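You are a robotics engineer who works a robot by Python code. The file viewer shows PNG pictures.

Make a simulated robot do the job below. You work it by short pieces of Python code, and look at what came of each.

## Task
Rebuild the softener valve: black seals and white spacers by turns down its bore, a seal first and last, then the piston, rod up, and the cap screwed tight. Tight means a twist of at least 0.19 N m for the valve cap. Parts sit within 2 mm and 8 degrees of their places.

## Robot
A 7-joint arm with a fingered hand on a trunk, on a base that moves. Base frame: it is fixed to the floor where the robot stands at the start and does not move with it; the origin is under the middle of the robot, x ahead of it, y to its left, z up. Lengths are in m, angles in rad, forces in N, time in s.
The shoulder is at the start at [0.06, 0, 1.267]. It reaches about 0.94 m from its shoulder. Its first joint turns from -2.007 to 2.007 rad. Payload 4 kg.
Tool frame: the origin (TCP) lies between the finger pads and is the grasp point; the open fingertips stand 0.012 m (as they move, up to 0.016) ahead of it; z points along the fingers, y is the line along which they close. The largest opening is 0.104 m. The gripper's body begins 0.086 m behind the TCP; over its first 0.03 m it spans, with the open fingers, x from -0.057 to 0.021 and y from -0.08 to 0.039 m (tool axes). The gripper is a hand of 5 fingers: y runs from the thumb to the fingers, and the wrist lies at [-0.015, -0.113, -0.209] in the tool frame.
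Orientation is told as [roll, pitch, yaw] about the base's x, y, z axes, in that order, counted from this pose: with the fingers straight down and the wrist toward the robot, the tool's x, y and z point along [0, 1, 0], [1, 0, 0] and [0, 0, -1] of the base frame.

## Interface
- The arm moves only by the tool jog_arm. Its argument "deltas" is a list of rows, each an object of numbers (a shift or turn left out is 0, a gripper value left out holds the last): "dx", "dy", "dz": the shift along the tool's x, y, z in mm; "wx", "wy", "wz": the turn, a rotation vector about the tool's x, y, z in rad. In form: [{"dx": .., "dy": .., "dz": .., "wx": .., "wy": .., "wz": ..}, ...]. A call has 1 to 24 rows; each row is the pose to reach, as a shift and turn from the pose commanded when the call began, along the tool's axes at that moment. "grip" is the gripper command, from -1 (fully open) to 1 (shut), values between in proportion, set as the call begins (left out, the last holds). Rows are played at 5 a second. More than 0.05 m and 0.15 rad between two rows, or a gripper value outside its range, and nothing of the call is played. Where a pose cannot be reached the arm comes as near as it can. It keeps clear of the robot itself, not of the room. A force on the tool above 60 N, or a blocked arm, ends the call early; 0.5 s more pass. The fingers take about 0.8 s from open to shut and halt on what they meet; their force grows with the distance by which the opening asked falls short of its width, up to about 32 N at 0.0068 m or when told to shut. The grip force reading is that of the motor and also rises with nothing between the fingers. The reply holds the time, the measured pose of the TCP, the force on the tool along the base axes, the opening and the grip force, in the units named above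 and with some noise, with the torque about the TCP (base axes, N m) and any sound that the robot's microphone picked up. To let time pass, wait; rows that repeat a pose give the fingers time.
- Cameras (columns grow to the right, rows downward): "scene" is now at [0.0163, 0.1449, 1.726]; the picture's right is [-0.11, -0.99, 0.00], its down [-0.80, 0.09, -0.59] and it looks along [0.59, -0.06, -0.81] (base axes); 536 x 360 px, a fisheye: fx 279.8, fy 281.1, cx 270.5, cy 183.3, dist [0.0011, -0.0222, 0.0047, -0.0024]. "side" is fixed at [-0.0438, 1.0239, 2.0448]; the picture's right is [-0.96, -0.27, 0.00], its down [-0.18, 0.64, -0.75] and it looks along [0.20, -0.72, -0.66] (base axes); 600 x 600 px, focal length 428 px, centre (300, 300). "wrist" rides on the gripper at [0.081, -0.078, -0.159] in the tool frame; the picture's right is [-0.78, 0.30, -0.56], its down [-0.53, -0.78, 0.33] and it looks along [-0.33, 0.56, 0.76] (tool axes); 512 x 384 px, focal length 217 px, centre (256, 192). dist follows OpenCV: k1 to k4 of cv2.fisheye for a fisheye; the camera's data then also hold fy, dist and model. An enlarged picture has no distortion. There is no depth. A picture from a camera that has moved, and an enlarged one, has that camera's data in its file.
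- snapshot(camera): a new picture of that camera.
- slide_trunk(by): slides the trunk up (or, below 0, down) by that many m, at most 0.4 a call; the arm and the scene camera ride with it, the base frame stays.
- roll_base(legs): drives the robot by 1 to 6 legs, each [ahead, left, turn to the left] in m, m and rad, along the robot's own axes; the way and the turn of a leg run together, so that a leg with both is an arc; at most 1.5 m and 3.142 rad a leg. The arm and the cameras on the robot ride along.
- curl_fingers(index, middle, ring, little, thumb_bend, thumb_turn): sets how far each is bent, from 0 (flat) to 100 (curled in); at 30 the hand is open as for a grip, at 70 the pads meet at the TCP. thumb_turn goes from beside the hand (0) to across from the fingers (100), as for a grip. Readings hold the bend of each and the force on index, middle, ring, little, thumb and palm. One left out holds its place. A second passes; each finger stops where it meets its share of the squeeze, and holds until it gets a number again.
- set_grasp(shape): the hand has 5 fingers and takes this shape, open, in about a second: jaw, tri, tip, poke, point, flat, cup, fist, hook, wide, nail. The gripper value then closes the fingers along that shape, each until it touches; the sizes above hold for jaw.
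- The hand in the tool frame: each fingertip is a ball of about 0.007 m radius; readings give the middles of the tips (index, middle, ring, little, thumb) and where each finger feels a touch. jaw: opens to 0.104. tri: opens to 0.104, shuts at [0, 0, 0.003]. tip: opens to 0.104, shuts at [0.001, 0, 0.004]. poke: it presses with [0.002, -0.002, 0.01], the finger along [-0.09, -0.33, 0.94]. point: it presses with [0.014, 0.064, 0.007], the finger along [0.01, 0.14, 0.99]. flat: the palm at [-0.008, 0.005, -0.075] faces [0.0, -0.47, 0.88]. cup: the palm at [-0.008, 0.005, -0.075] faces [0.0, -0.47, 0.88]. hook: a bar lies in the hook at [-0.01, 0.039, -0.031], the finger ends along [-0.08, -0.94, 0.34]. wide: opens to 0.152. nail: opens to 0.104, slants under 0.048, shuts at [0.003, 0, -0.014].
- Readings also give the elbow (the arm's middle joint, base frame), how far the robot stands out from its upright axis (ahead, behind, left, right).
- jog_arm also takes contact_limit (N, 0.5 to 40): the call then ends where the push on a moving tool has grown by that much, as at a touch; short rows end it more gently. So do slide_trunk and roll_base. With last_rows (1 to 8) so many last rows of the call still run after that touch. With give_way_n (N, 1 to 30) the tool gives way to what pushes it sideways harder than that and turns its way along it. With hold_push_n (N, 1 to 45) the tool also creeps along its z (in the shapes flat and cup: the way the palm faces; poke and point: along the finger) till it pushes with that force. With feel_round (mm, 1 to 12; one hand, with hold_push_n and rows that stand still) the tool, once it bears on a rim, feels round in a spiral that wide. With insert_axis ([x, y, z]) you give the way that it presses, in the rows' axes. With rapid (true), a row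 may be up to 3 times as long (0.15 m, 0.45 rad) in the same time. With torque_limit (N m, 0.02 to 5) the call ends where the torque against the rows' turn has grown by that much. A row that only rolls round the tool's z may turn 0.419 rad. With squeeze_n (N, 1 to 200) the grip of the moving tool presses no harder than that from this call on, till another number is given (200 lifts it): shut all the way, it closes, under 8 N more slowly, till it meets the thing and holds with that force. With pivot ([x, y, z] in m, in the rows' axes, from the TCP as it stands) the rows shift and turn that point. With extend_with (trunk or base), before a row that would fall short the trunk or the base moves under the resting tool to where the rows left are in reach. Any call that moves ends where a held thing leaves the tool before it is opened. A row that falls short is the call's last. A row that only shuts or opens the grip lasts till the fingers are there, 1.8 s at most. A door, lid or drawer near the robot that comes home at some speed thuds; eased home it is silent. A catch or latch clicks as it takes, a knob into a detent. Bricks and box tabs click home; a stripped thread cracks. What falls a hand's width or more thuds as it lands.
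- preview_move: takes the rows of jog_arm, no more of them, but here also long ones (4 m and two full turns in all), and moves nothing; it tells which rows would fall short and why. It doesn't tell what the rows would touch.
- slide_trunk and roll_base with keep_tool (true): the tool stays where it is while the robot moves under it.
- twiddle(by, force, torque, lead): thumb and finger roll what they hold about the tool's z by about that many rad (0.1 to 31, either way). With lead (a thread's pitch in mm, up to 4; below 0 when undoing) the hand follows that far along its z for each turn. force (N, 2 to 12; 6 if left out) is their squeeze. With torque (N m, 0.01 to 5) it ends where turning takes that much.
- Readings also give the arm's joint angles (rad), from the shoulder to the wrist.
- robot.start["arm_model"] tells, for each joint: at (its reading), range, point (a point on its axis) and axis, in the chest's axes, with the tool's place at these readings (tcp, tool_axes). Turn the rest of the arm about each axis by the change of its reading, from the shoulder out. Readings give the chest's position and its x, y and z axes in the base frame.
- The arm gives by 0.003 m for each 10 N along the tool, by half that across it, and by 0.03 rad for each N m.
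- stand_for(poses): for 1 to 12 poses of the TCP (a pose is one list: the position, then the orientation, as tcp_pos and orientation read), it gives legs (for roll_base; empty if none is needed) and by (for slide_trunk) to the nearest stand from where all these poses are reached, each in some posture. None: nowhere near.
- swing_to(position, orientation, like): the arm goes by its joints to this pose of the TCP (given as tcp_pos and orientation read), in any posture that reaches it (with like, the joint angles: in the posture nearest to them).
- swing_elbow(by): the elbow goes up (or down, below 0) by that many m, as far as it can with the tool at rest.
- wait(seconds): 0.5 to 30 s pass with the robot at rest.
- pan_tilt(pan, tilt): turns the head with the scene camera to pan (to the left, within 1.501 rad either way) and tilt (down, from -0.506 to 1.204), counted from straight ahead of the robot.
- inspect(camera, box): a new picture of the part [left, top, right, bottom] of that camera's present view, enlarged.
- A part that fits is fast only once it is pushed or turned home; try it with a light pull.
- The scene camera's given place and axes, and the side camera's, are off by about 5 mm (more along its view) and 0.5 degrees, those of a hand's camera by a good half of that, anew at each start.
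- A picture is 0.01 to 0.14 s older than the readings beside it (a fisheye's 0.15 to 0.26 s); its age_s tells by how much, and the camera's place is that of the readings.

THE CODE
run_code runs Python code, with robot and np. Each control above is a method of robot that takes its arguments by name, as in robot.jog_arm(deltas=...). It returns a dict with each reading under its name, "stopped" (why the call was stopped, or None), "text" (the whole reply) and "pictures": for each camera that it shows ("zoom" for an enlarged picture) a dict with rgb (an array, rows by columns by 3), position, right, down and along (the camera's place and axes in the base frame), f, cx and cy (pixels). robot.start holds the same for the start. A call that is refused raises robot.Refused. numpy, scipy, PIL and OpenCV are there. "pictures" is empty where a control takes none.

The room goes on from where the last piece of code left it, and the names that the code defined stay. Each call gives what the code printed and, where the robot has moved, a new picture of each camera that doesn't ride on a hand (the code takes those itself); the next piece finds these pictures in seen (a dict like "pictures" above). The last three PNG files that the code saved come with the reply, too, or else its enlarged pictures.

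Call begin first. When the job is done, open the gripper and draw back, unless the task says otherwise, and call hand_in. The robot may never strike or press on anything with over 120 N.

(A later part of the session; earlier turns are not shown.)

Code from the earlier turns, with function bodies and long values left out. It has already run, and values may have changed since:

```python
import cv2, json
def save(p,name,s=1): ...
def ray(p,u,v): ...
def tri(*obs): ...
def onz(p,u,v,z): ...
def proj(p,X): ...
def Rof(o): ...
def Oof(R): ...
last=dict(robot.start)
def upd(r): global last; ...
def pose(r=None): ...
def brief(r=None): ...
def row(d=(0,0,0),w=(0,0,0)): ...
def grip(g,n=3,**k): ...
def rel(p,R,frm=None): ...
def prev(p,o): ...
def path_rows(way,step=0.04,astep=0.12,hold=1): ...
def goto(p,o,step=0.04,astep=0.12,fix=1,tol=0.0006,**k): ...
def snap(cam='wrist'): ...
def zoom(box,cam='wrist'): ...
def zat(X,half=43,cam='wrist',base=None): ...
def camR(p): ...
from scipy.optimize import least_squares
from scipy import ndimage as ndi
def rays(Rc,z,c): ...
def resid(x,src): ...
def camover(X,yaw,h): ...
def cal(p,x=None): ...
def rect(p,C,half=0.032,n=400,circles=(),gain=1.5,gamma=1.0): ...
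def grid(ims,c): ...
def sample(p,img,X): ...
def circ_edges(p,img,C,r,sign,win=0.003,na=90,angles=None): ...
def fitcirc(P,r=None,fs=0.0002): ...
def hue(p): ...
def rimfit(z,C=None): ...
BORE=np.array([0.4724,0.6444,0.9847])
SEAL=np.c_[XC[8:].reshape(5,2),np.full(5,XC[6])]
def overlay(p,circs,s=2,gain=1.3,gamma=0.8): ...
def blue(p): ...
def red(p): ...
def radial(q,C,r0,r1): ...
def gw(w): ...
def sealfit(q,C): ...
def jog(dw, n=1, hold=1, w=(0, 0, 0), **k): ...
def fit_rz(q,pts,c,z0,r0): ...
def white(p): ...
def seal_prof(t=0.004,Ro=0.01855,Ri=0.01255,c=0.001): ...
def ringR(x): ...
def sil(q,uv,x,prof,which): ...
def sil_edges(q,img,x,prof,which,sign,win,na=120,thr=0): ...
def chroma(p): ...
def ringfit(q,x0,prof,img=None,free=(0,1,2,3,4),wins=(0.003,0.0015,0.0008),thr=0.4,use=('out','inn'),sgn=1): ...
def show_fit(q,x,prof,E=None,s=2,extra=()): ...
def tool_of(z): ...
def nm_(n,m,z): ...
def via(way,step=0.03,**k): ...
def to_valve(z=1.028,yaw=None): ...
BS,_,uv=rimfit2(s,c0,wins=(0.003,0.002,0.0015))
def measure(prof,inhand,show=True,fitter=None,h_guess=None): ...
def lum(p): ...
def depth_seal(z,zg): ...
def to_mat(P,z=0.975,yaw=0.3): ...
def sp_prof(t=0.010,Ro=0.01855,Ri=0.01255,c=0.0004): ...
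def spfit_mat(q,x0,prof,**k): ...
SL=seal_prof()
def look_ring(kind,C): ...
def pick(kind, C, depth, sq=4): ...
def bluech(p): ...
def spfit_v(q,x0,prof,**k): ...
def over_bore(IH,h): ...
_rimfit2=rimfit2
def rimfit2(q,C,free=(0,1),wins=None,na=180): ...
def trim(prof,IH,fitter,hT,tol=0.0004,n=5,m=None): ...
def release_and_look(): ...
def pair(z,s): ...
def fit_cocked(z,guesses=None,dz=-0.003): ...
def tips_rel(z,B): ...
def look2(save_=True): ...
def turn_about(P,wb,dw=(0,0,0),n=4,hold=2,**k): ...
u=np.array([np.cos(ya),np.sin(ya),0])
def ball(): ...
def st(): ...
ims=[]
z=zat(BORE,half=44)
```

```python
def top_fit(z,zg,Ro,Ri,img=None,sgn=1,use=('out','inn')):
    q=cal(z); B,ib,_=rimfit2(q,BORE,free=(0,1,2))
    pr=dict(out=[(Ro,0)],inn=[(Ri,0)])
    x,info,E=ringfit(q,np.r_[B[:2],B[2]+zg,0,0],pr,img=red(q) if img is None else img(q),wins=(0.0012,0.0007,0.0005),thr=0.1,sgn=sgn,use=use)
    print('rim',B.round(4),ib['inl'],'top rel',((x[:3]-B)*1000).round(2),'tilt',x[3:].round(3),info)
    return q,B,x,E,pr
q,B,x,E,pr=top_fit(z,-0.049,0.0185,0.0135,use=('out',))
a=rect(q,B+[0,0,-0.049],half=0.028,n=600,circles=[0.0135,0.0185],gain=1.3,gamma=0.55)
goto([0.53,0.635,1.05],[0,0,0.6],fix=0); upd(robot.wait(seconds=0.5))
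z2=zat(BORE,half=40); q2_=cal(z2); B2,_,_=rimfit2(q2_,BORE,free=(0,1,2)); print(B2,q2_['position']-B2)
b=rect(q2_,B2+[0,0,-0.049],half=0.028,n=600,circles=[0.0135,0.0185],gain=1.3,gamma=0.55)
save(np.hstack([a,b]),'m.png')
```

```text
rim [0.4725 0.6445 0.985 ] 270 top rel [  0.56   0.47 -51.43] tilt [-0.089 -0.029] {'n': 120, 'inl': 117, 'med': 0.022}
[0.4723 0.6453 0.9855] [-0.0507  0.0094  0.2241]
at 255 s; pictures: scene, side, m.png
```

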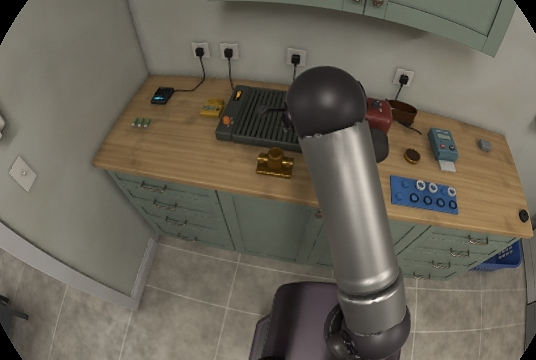

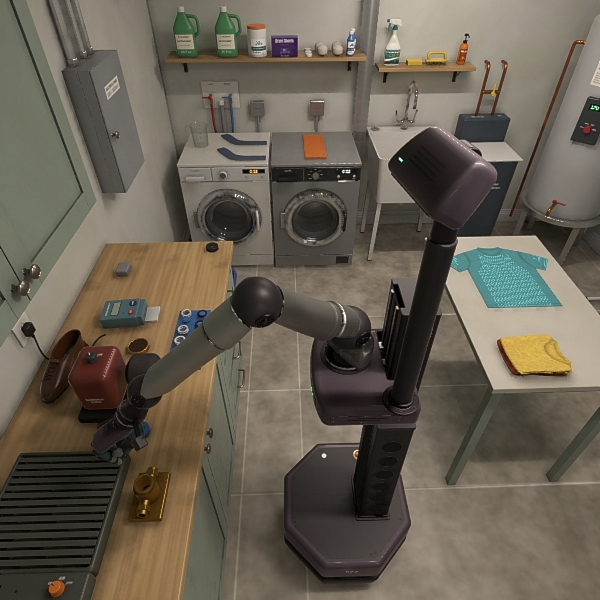

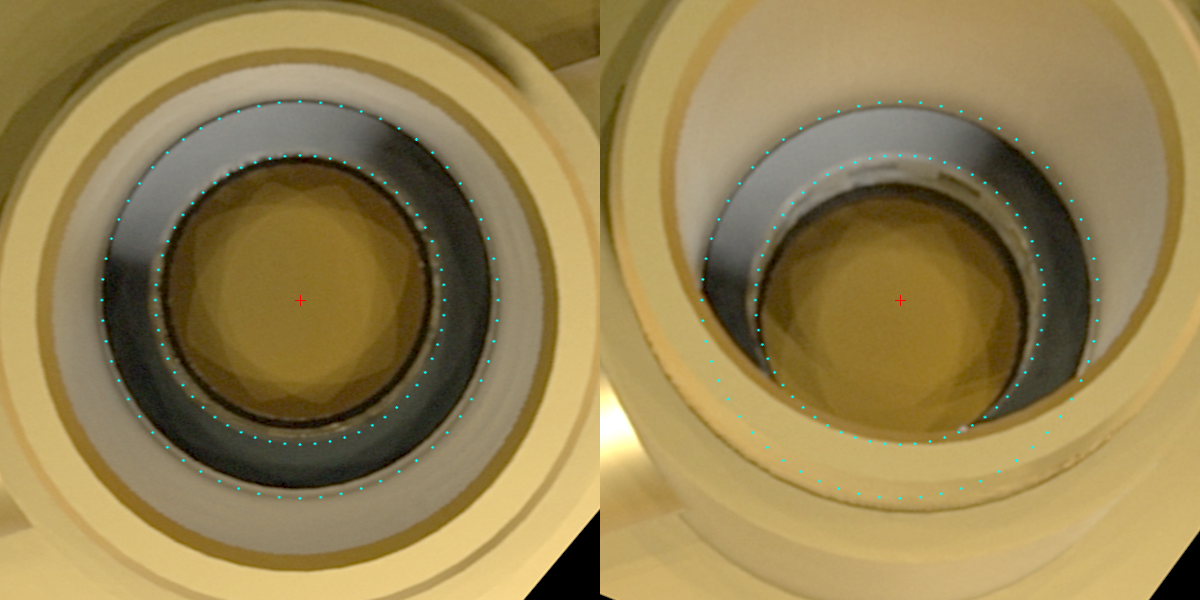

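```python
import inspect as _i
def rimfit2(q,C,free=(0,1),wins=None,na=180,span=0.0018):
    if wins is not None: return _rimfit2(q,C,free,wins,na)
    a=ndi.gaussian_filter(q['rgb'].astype(float),(0.8,0.8,0))
    brass=((a[...,2]<0.55*a[...,1])&(a[...,0]>25)).astype(float)
    hh=hue(q); lg=np.log(a[...,1]+8)
    ang=np.linspace(0,2*np.pi,120,endpoint=False); e=np.stack([np.cos(ang),np.sin(ang),0*ang],-1)
    g=np.arange(-span,span+1e-6,0.0002); G=np.stack(np.meshgrid(g,g,[0],indexing='ij'),-1).reshape(-1,1,3)+np.array(C)
    S=lambda im,r: sample(q,im,G+e*r)
    ok=(S(brass,0.0207)>0.9)&(S(brass,0.0222)>0.9)
    sc=ok*(np.clip(S(lg,0.0206)-S(lg,0.0198),-0.2,0.2)/0.2+ (S(brass,0.0233)>0.9)*np.clip(S(hh,0.0224)-S(hh,0.0233),-0.04,0.04)/0.04-np.clip(np.abs(S(lg,0.0207)-S(lg,0.0222)),0,0.2)/0.2)
    c=G[sc.sum(1).argmax(),0]
    return _rimfit2(q,c,free,(0.0007,0.0005),na)
upd(robot.set_grasp(shape='tip')); grip(gw(0.05),n=4)
C=np.r_[SEAL[1][:2],0.920]
r=to_mat(C,z=0.95); upd(robot.wait(seconds=0.5)); brief()
res=pick('seal',C,0.005,sq=3)
```

```text
t 264.0 p [0.584  0.1404 0.9476] o [ 0.    -0.005  0.302] F [-0.4, 0.3, 0.8] M [-0.02, 0.02, 0.0] w 0.0502 g 0.2 ff [0.0, 0.0, 0.0, 0.0, 0.0, 0.0]  
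 ring [0.5853 0.1398 0.92  ] {'n': 204, 'inl': 180, 'med': 0.049} rel [  0.53  -1.49 -27.76] by size [  0.39  -1.42 -27.51]
 ring [0.5857 0.1386 0.92  ] {'n': 211, 'inl': 135, 'med': 0.125} rel [-1.7  -0.4  -5.42] by size [-1.87 -0.37 -5.2 ]
 ring [0.5858 0.1385 0.92  ] {'n': 211, 'inl': 171, 'med': 0.055} rel [-0.66 -0.11 -5.3 ] by size [-0.77 -0.04 -5.13]
t 267.2 p [0.5862 0.1383 0.9257] o [ 0.    -0.005  0.302] F [0.3, -0.2, 0.5] M [-0.03, -0.05, 0.0] w 0.0502 g 0.1 ff [0.0, 0.0, 0.0, 0.1, 0.0, 0.1]  
t 269.6 p [0.587  0.1375 0.9261] o [ 0.    -0.005  0.302] F [-0.8, -0.5, 1.8] M [0.02, 0.01, 0.0] w 0.0287 g 3.1 ff [3.1, 0.1, 0.1, 0.0, 3.1, 0.0]  
[-0.0002, 0.0213, 0.0039] [-0.0002, -0.0226, 0.0029] [[-0.0008, 0.0181, 0.0058], None, None, None, [-0.0005, -0.0178, 0.0048]]
t 271.0 p [0.5836 0.1389 0.9353] o [ 0.001 -0.005  0.302] F [-0.5, -0.2, -0.7] M [-0.01, -0.03, 0.01] w 0.0119 g 0.0 ff [0.1, 0.1, 0.0, 0.0, 0.1, 0.0] STOP stopped in row 5: the held thing left the tool; the commanded pose is now the measured one
in hand [-0.54 -0.8  14.3 ] normal in tool [ 0.02  -0.006 -1.   ] {'n': 114, 'inl': 94, 'med': 0.034}
at 271 s; pictures: scene, side, z1.png
```

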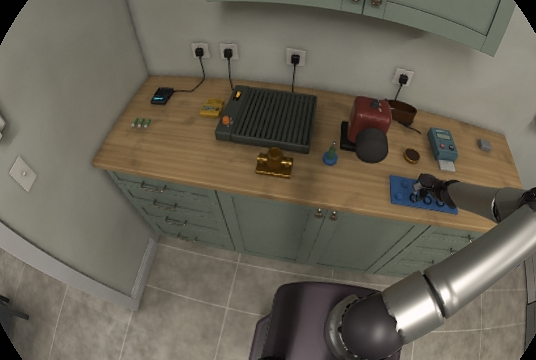

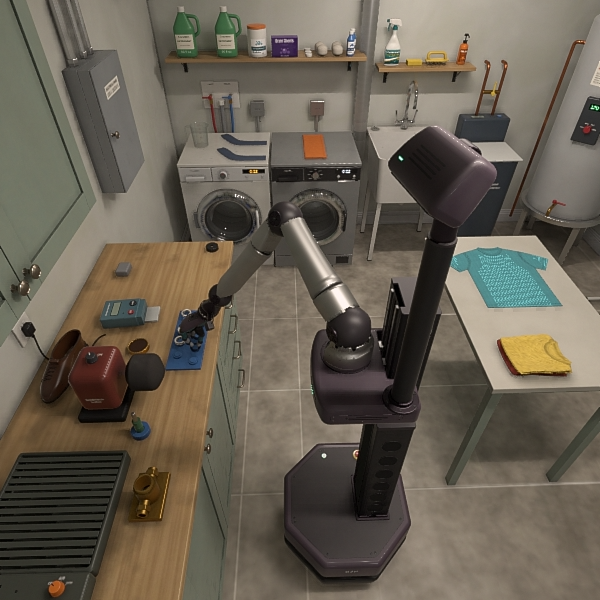

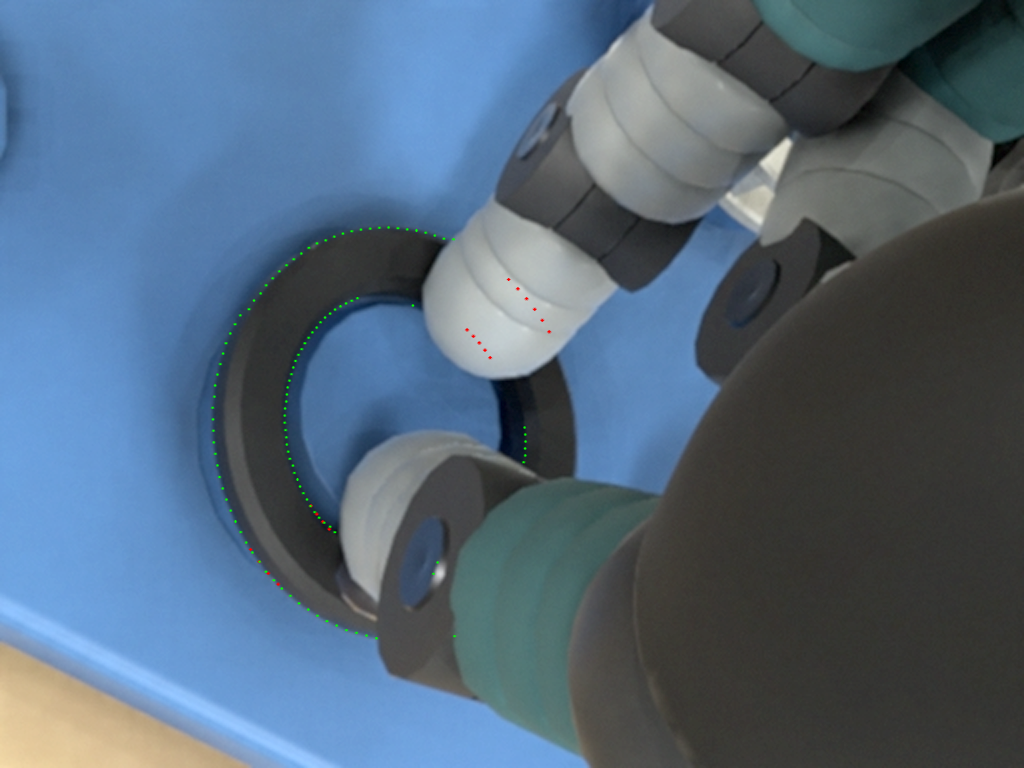

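```python
r=jog([0,0,0.012],n=2,hold=1); grip(gw(0.05),n=5); brief()
res=pick('seal',C,0.0036,sq=3)
```

```text
t 274.7 p [0.5846 0.1388 0.9465] o [ 0.    -0.005  0.302] F [0.6, 0.1, 0.0] M [0.0, 0.02, -0.03] w 0.0482 g 0.0 ff [0.1, 0.0, 0.0, 0.1, 0.1, 0.0]  
 ring [0.5852 0.1359 0.92  ] {'n': 189, 'inl': 92, 'med': 0.165} rel [  0.02  -1.03 -27.28] by size [ -0.26  -0.76 -26.43]
 ring [0.5847 0.1374 0.92  ] {'n': 199, 'inl': 133, 'med': 0.077} rel [-0.7   0.65 -2.9 ] by size [-1.13  0.87 -2.12]
 ring [0.5847 0.1376 0.92  ] {'n': 198, 'inl': 100, 'med': 0.147} rel [-0.82 -1.04 -4.41] by size [-1.29 -0.61 -3.22]
t 278.5 p [0.587  0.137  0.9222] o [ 0.    -0.005  0.302] F [-0.1, 0.3, 0.5] M [0.0, 0.0, 0.01] w 0.0482 g 0.0 ff [0.1, 0.0, 0.0, 0.1, 0.0, 0.0]  
t 280.9 p [0.5867 0.137  0.9223] o [ 0.    -0.005  0.302] F [0.5, 0.2, 0.9] M [0.05, -0.02, -0.01] w 0.0325 g 2.6 ff [3.1, 0.0, 0.0, 0.0, 3.1, 0.1]  
[0.0001, 0.0242, 0.0041] [-0.0002, -0.0231, 0.0033] [[-0.0001, 0.019, 0.004], None, None, None, [-0.0008, -0.017, 0.0028]]
t 282.2 p [0.5849 0.1375 0.9363] o [ 0.    -0.005  0.302] F [-0.1, 0.0, -0.9] M [-0.02, 0.02, 0.01] w 0.0325 g 2.9 ff [3.1, 0.0, 0.0, 0.0, 3.0, 0.1]  
in hand [0.75 0.33 2.69] normal in tool [ 0.007 -0.005 -1.   ] {'n': 218, 'inl': 198, 'med': 0.037}
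at 282 s; pictures: scene, side, z1.png
```

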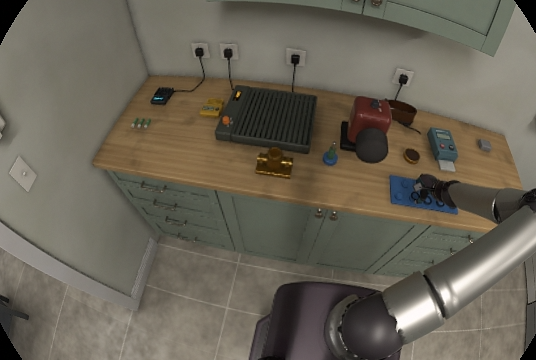

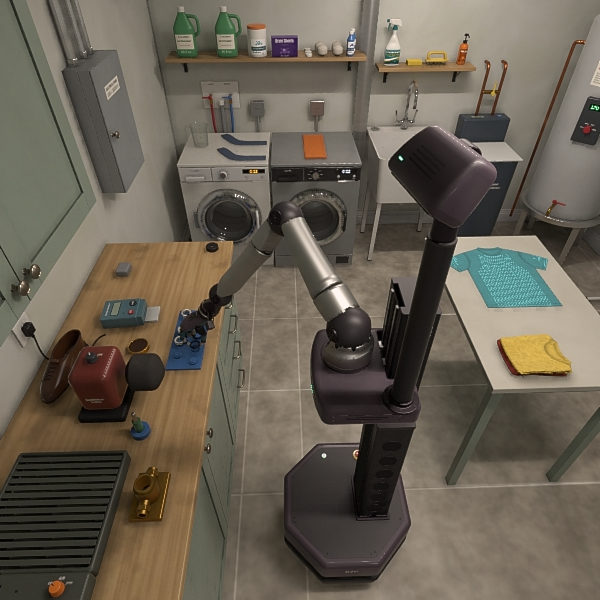

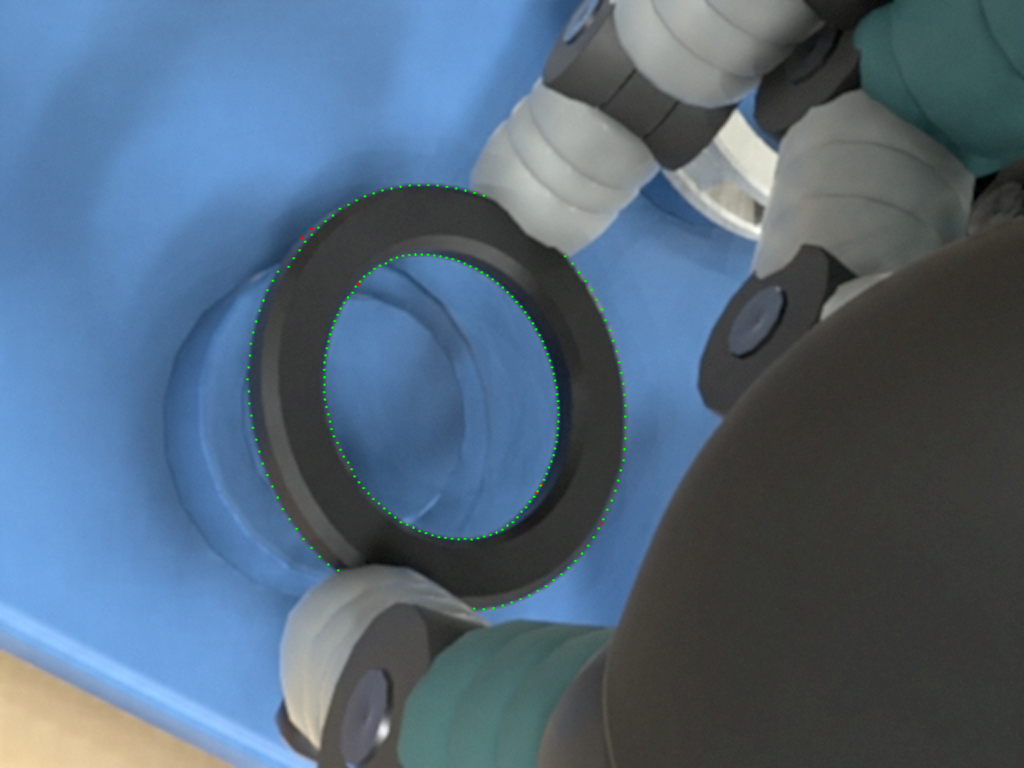

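```python
IH=np.array([0.00075,0.00033,0.0027])
r=over_bore(IH,0.012); upd(robot.wait(seconds=0.5)); brief()
ok=trim(SL,IH,ringfit,0.0082,tol=0.0003,n=7); print(ok)
```

```text
t 292.6 p [0.4733 0.6436 0.9985] o [0.004 0.003 0.897] F [0.0, -1.1, -0.2] M [-0.02, 0.0, 0.01] w 0.0309 g 3.1 ff [3.0, 0.0, 0.0, 0.1, 3.1, 0.0]  
inhand [1.35 0.02 2.34] tilt [-0.028  0.032] 177 | rim [0.4719 0.6441 0.9847] 79 z by size 0.9842
  wrist rel [-1.07 -0.02  9.74] side rel [-1.    0.07  9.74] 172 joint dh -0.22 [-0.93 -0.  ] [-0.89 -0.01]
  -> off [-0.96  0.01] h 9.61 F [0.27, -0.24, -0.01] [3.0, 0.0, 0.0, 0.1, 3.1, 0.0]
inhand [1.33 0.04 2.35] tilt [-0.03   0.029] 174 | rim [0.4728 0.6455 0.9847] 80 z by size 0.9849
  wrist rel [-0.27  0.3   9.65] side rel [-0.25  0.85  9.65] 176 joint dh -1.18 [0.47 0.38] [0.33 0.42]
  -> off [0.13 0.47] h 8.94 F [0.06, 0.22, 0.05] [3.1, 0.0, 0.0, 0.0, 3.2, 0.0]
inhand [1.35 0.02 2.32] tilt [-0.03   0.032] 179 | rim [0.4725 0.6446 0.9847] 86 z by size 0.9848
  wrist rel [-0.48 -0.22  8.21] side rel [-0.51  0.13  8.21] 175 joint dh -0.7 [-0.04 -0.17] [-0.17 -0.13]
  -> off [-0.26 -0.11] h 7.79 F [-0.08, -0.26, -0.04] [3.1, 0.0, 0.1, 0.1, 3.0, 0.0]
True
at 295 s; pictures: scene, side, m.png
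```

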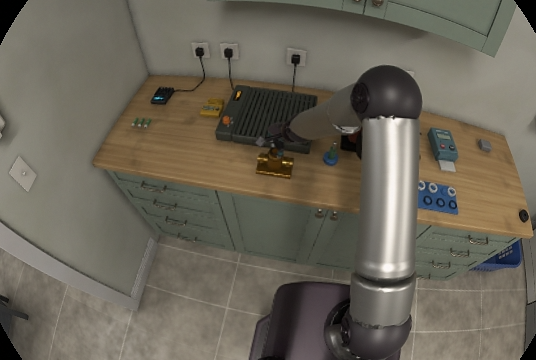

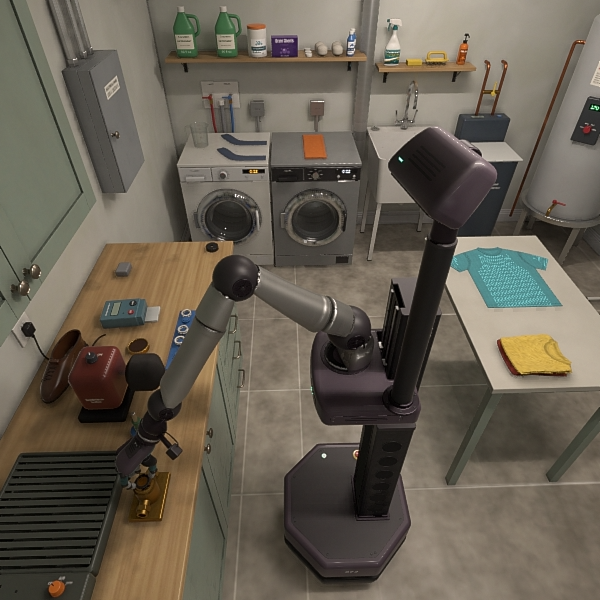

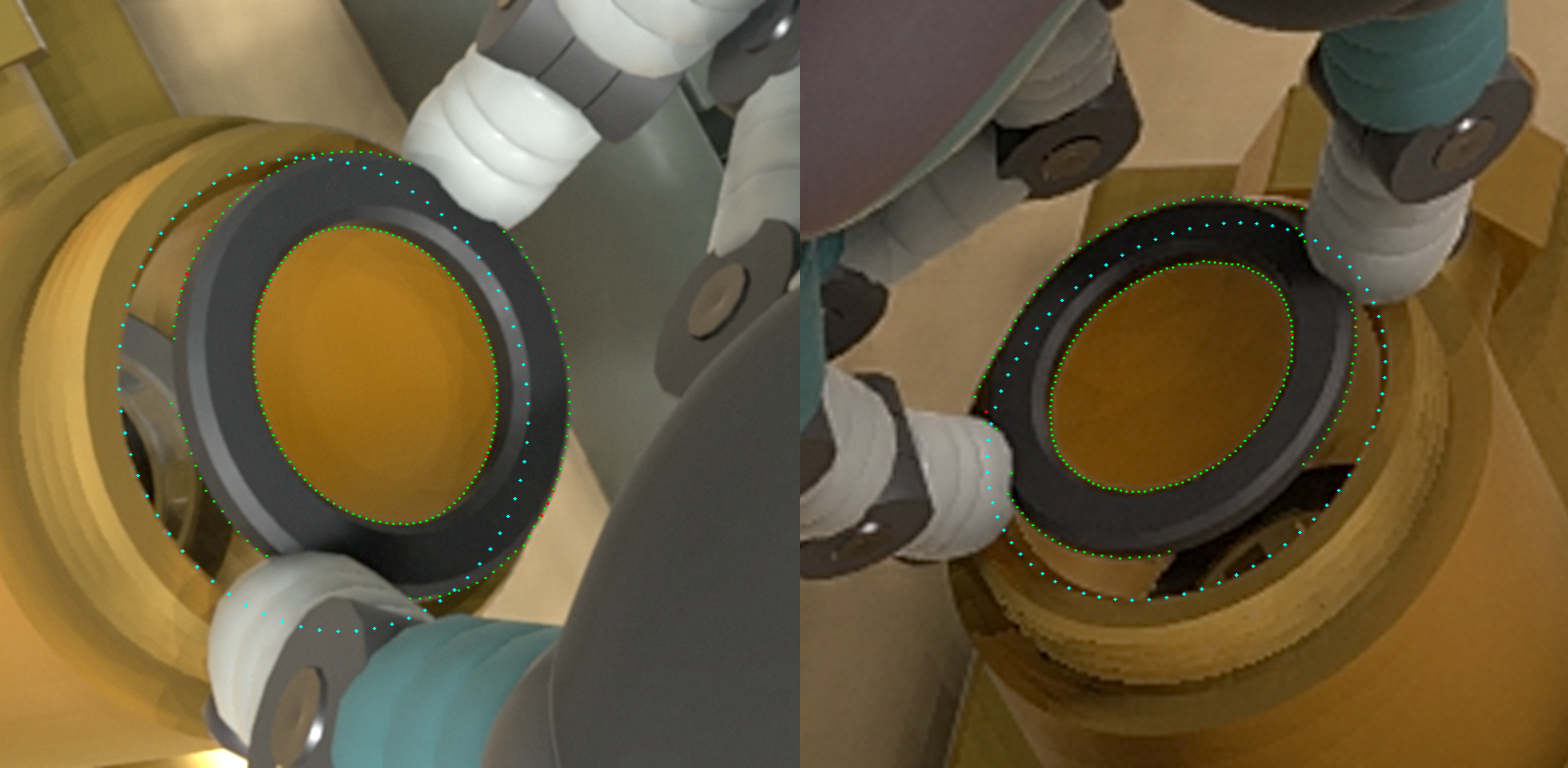

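```python
def inspect_bore(ztop,Ri):
    z=zat(BORE,half=44); q=cal(z); B,ib,_=rimfit2(q,BORE,free=(0,1,2),span=0.003); print('rim',B.round(4),ib['inl'])
    a=rect(q,B+[0,0,ztop],half=0.028,n=600,circles=[Ri,0.0185],gain=1.2,gamma=0.6)
    goto([0.53,0.635,1.05],[0,0,0.6],fix=0); upd(robot.wait(seconds=0.5))
    z2=zat(BORE,half=40); q2_=cal(z2); B2,_,_=rimfit2(q2_,BORE,free=(0,1,2),span=0.003)
    b=rect(q2_,B2+[0,0,ztop],half=0.028,n=600,circles=[Ri,0.0185],gain=1.2,gamma=0.6)
    save(np.hstack([a,b]),'z1.png'); return (q,B),(q2_,B2)
def release():
    r=grip(gw(0.046),n=5); brief(); print([l for l in r['text'].split('\n') if 'sound' in l or 'heard' in l])
    r=jog([0,0,0.04],n=3)
    goto(camover(BORE,0.6,1.05),[0,0,0.6],fix=0); upd(robot.wait(seconds=0.5))
release(); V=inspect_bore(-0.046,0.01255)
for q,B in V:
    x,info,E=ringfit(q,np.r_[B+[0,0,-0.047],0,0],SL,img=red(q),wins=(0.0015,0.001,0.0006),thr=0.1); print(((x[:3]-B)*1000).round(1),x[3:],info)
```

```text
t 297.0 p [0.4737 0.6426 0.9973] o [0.004 0.003 0.897] F [0.8, 0.4, 0.7] M [-0.01, 0.02, -0.01] w 0.0465 g 0.0 ff [0.0, 0.1, 0.1, 0.1, 0.0, 0.0]  
[]
rim [0.472  0.6442 0.9856] 262
[  1.   -0.1 -45.9] [0.2853 0.0683] {'n': 180, 'inl': 120, 'med': 0.101}
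[ -2.   -0.2 -33.8] [0.2543 0.0411] {'n': 112, 'inl': 60, 'med': 0.123}
at 302 s; pictures: scene, side, z1.png
```

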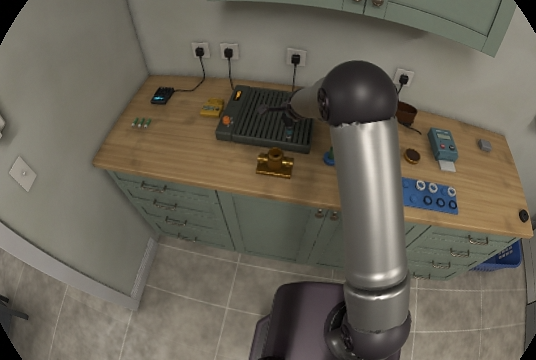

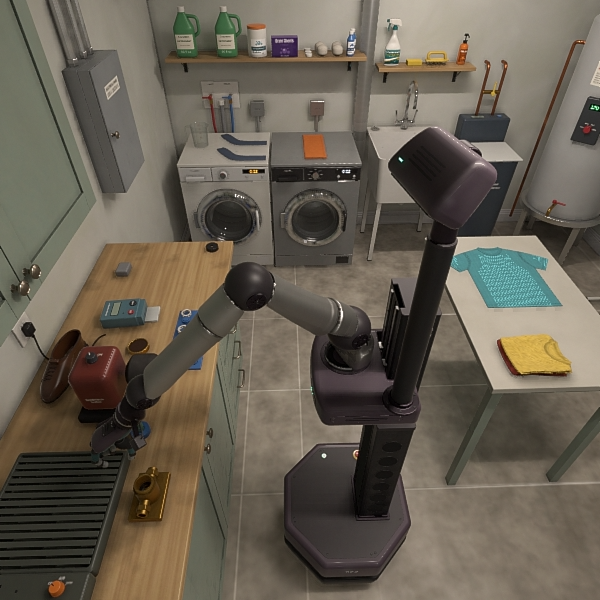

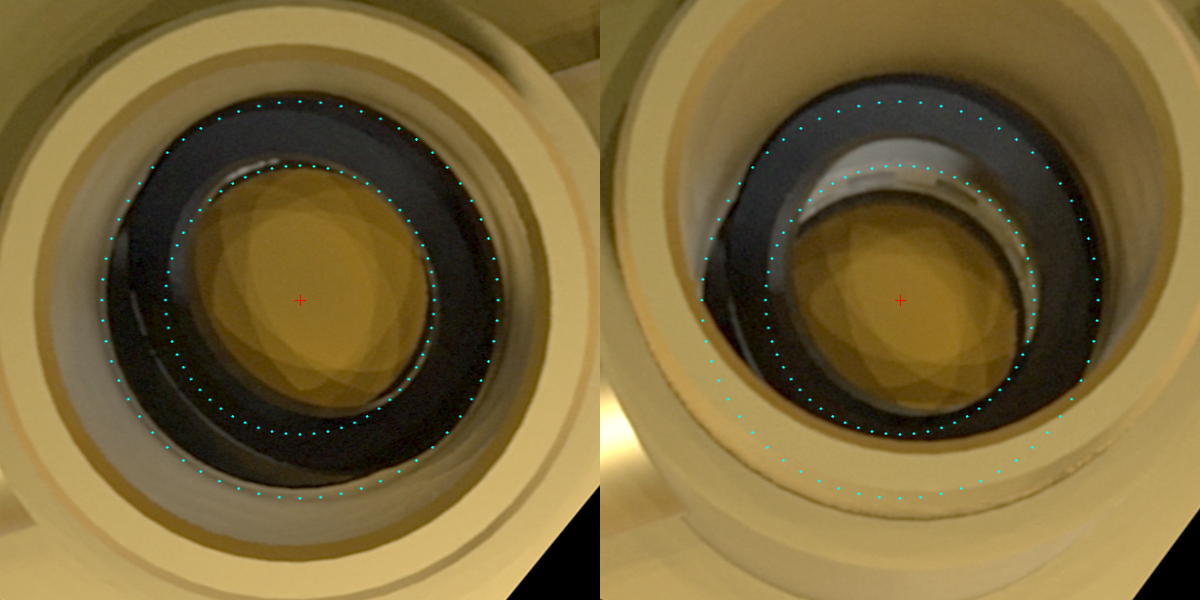

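```python
def multifit(V,x0,prof,imgf=red,wins=(0.002,0.0012,0.0008,0.0006),thr=0.08,sign=0):
    x=np.array(x0,float)
    for win in wins:
        Es=[]
        for q,B in V:
            xx=x.copy(); xx[:3]+=B; img=imgf(q); E={}
            for w in ('out','inn'):
                uv=sil_edges(q,img,xx,prof,w,sign*(1 if w=='out' else -1),win,thr=thr)
                d=rays(camR(q),q,uv); o=q['position']; P=o[:2]+d[:,:2]*((B[2]-0.001-o[2])/d[:,2])[:,None]
                E[w]=uv[np.linalg.norm(P-B[:2],axis=1)<0.0185]
            Es.append(E)
        def f(y): return np.concatenate([sil(q,E[w],np.r_[y[:3]+B,y[3:]],prof,w) for (q,B),E in zip(V,Es) for w in E])*1000
        s=least_squares(f,x,loss='cauchy',f_scale=max(0.1,win*100),x_scale=[.001,.001,.001,.03,.03]); x=s.x
    return x,dict(n=len(s.fun),inl=int((np.abs(s.fun)<0.2).sum())),Es
def logr(q): return 40*np.log(red(q)+6)
res=[]
for tilt in (0.5,0.7):
  for az in (-0.9,-0.6):
    for zc in (-0.042,-0.037):
        hd=np.array([np.cos(az),np.sin(az)]); w_=np.array([hd[1],-hd[0]])*tilt
        x,info,Es=multifit(V,np.r_[hd*0.002,zc,w_],SL,imgf=logr,sign=1,thr=0.2); n=ringR(x)[:,2]
        print((x[:3]*1000).round(1),np.degrees(np.arccos(n[2])).round(1),(-n[:2]/np.linalg.norm(n[:2])).round(2),info); res.append((info['inl'],x,Es))
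res.sort(key=lambda t:-t[0]); _,x,Es=res[0]
ims=[]
for (q,B),E in zip(V,Es):
    q_=dict(q); q_['rgb']=(255*(q['rgb']/255.)**0.7).astype(np.uint8)
    ims.append(show_fit(q_,np.r_[x[:3]+B,x[3:]],SL,None)[:,100:900])
save(np.hstack(ims),'m.png')
```

```text
[  0.7  -0.7 -40.8] 27.8 [ 0.63 -0.78] {'n': 300, 'inl': 206}
[  0.7  -0.7 -40.8] 27.7 [ 0.63 -0.77] {'n': 303, 'inl': 206}
[  1.4  -1.1 -42.3] 32.8 [ 0.65 -0.76] {'n': 336, 'inl': 207}
[  1.4  -1.1 -42.3] 32.8 [ 0.65 -0.76] {'n': 335, 'inl': 204}
[  1.4  -1.1 -42.3] 32.7 [ 0.65 -0.76] {'n': 335, 'inl': 203}
[  1.4  -1.1 -42.2] 32.8 [ 0.65 -0.76] {'n': 335, 'inl': 206}
[  1.4  -1.1 -42.3] 32.8 [ 0.65 -0.76] {'n': 336, 'inl': 205}
[  1.4  -1.1 -42.3] 32.8 [ 0.65 -0.76] {'n': 335, 'inl': 206}
at 302 s; pictures: m.png
```

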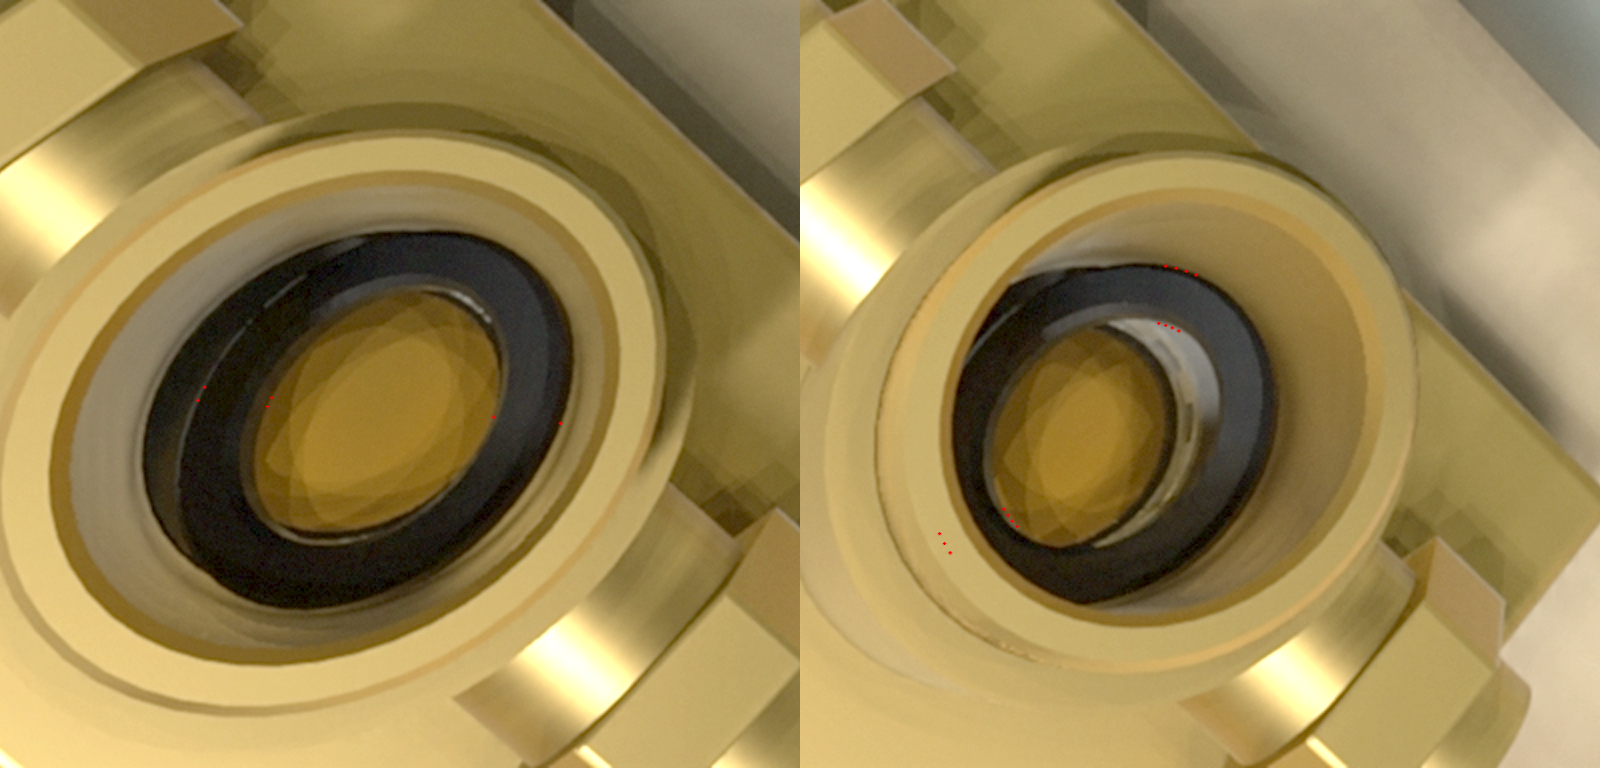

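```python
XS=x.copy()
goto([0.42,0.55,1.10],[0,0,0.3],fix=0)
r=upd(robot.set_grasp(shape='point')); r=upd(robot.wait(seconds=1)); print(r['fingertips'],r['bend'])
p,R=pose()
s=zat(p+R@[0,0.03,-0.03],half=50,cam='side')
w=zat(p+R@[0,0.04,-0.03],half=70)
def axes_on(im,q,s_):
    for pt,col in [([0,0,0],(255,0,0))]+[(f,(0,255,0)) for f in last['fingertips']]:
        u_,v_=proj(q,p+R@np.array(pt))*s_; cv2.circle(im,(int(u_),int(v_)),4,col,-1)
    return im
save(axes_on(overlay(s,[],s=1.5),s,1.5),'z1.png'); save(axes_on(overlay(w,[]),cal(w),2),'z2.png')
```

```text
[[0.014, 0.0632, -0.0001], [-0.0096, -0.0061, -0.0585], [-0.0249, -0.0091, -0.0634], [-0.0374, -0.0094, -0.0673], [0.018, 0.0317, -0.0269]] [29.0, 100.0, 100.0, 100.0, 99.0, 87.0]
at 306 s; pictures: scene, side, z1.png, z2.png
```

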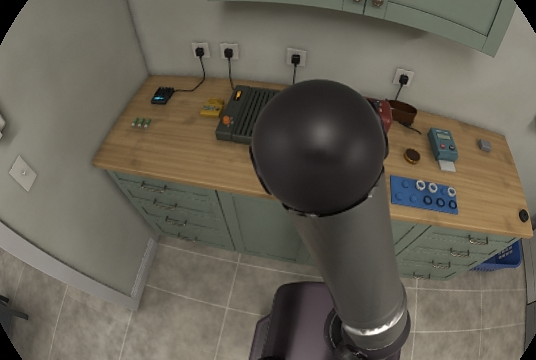

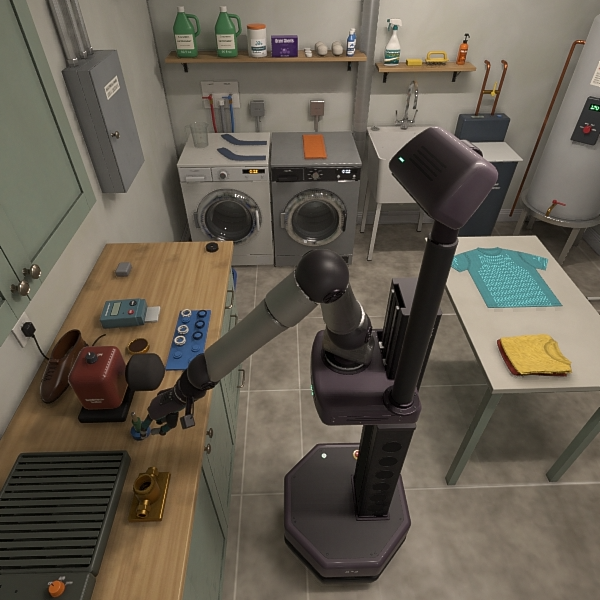

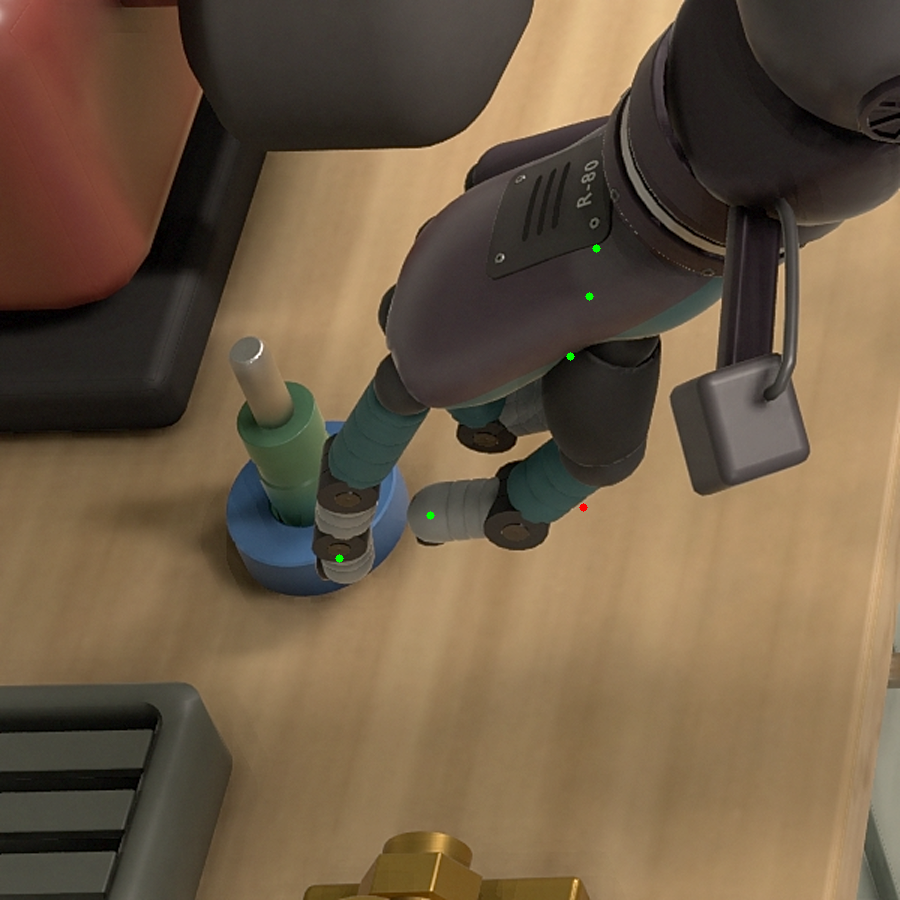

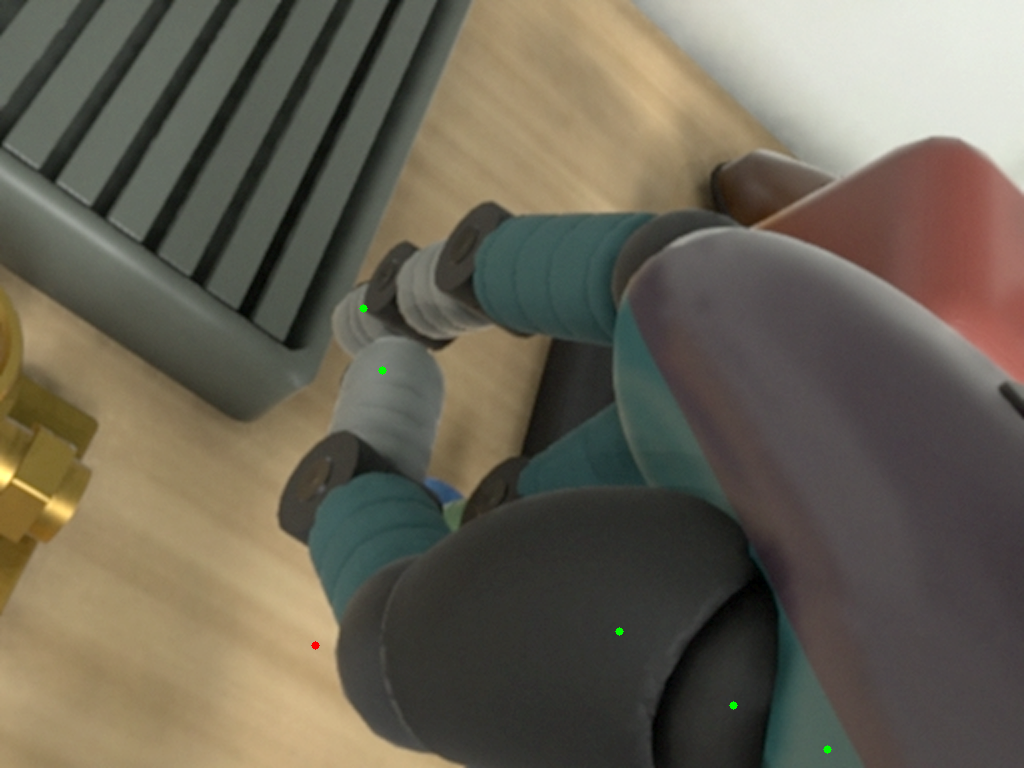

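```python
sC=dict(s); sC['position']=s['position']-(BS-BORE)
pw,Rw=tool_of(w)
for nm,a,b in [('PIP',(348,498),(468,245)),('DIP',(340,547),(392,274)),('thumb IP',(517,528),(315,478)),('mid PIP',(484,437),(498,492))]:
    X,e=tri((sC,a[0]/1.5,a[1]/1.5),(cal(w),b[0]/2,b[1]/2)); print(nm,(Rw.T@(X-pw)*1000).round(1),e)
r=upd(robot.curl_fingers(thumb_bend=30,thumb_turn=40)); r=upd(robot.wait(seconds=1)); print(r['fingertips'],r['bend'])
p,R=pose()
s=zat(p+R@[0,0.03,-0.03],half=50,cam='side')
w=zat(p+R@[0,0.03,-0.03],half=110)
save(axes_on(overlay(s,[],s=1.5),s,1.5),'z1.png'); save(axes_on(overlay(w,[]),cal(w),2),'z2.png')
```

```text
PIP [ 19.2  52.3 -40. ] [0.0005, 0.0005]
DIP [ 19.6  59.9 -16.9] [0.0006, 0.0006]
thumb IP [ 23.3   9.2 -28.9] [0.0002, 0.0002]
mid PIP [ -3.7  23.4 -31.4] [0.0004, 0.0004]
[[0.014, 0.0632, -0.0001], [-0.0096, -0.0061, -0.0585], [-0.0249, -0.0091, -0.0634], [-0.0374, -0.0094, -0.0673], [0.0245, 0.0035, -0.0041]] [29.0, 100.0, 100.0, 100.0, 83.0, 83.0]
at 308 s; pictures: scene, side, z1.png, z2.png
```

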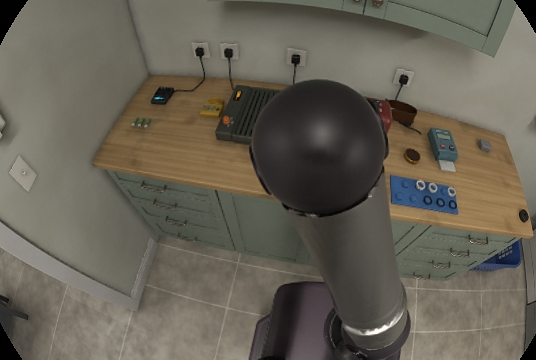

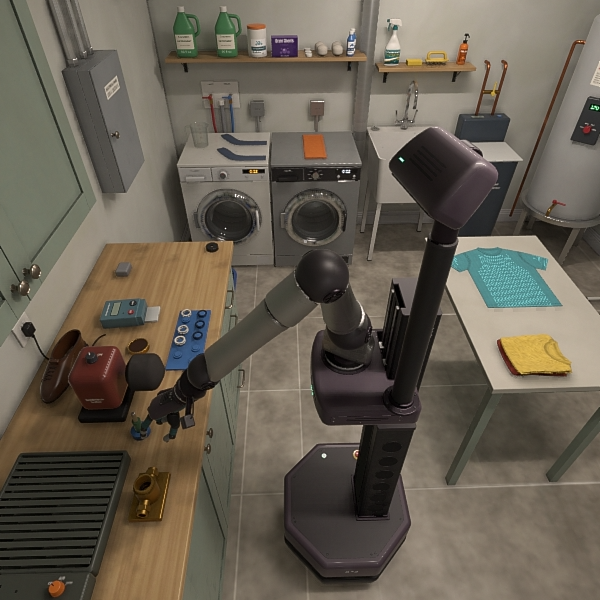

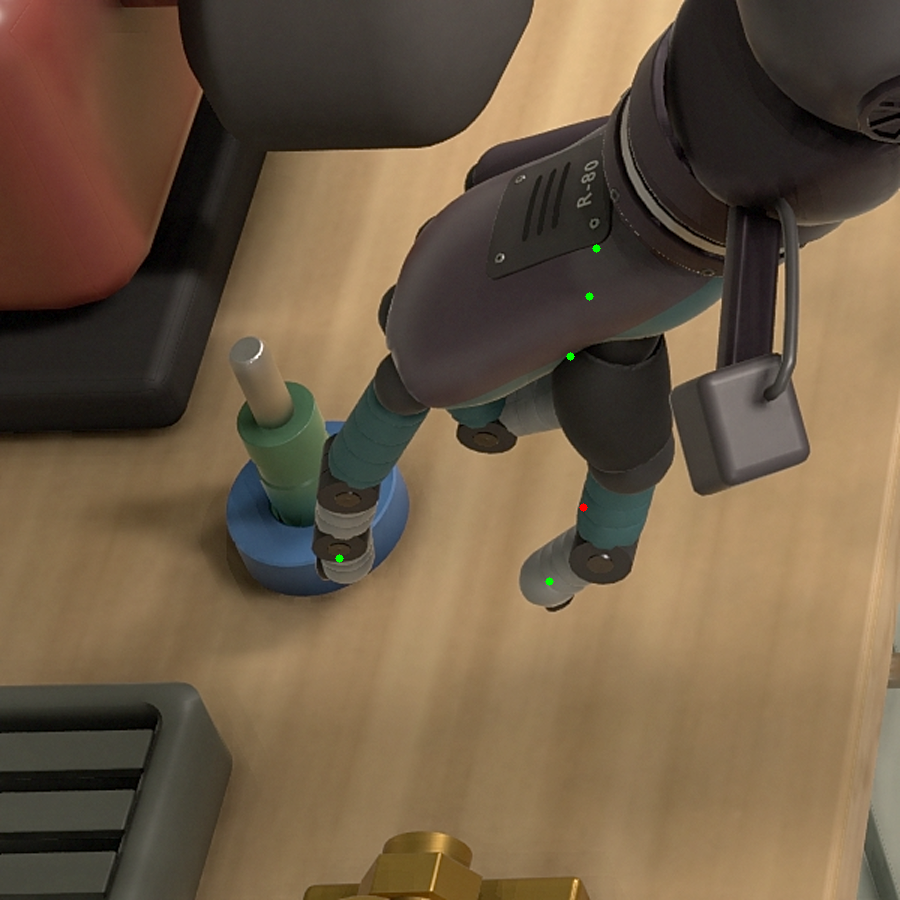

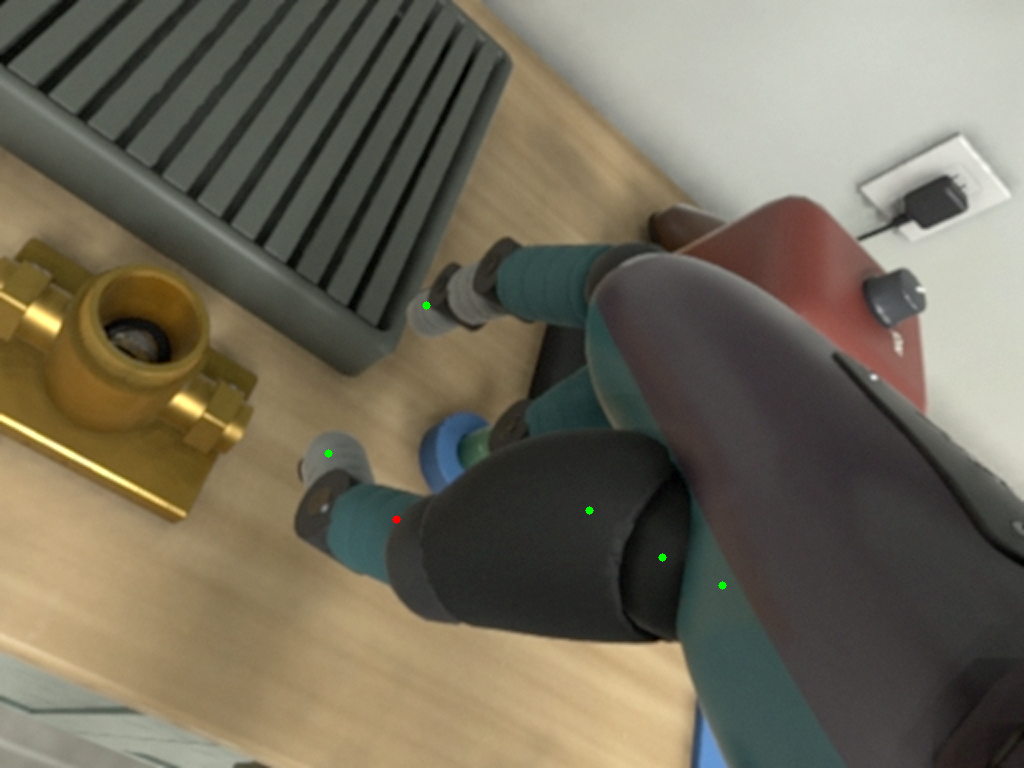

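```python
for i in range(3):
    r=upd(robot.curl_fingers(index=15,thumb_bend=10,thumb_turn=0)); print(r['fingertips'],r['bend'],r['finger forces'])
p,R=pose()
s=zat(p+R@[0,0.03,-0.03],half=50,cam='side')
w=zat(p+R@[0,0.06,-0.04],half=70); b=snap()
save(axes_on(overlay(s,[],s=1.5),s,1.5),'z1.png'); save(axes_on(overlay(w,[]),cal(w),2),'z2.png'); save(b,'z3.png')
```

```text
[[0.0077, 0.0654, 0.0], [-0.0096, -0.0061, -0.0585], [-0.0249, -0.0091, -0.0634], [-0.0374, -0.0094, -0.0673], [0.0277, -0.0182, 0.0022]] [24.0, 100.0, 100.0, 100.0, 38.0, 85.0] [0.0, 0.1, 0.1, 0.0, 0.1, 0.0]
[[0.0089, 0.0671, -0.0013], [-0.0096, -0.0061, -0.0585], [-0.0249, -0.0091, -0.0634], [-0.0374, -0.0094, -0.0673], [0.0325, -0.0444, 0.0015]] [24.0, 100.0, 100.0, 100.0, 32.0, 77.0] [0.0, 0.0, 0.0, 0.0, 0.0, 0.0]
[[0.0067, 0.0659, 0.0], [-0.0096, -0.0061, -0.0585], [-0.0249, -0.0091, -0.0634], [-0.0374, -0.0094, -0.0673], [0.0358, -0.0698, -0.0066]] [26.0, 100.0, 100.0, 100.0, 28.0, 74.0] [0.1, 0.0, 0.0, 0.0, 0.0, 0.1]
at 313 s; pictures: scene, side, z1.png, z2.png, z3.png
```

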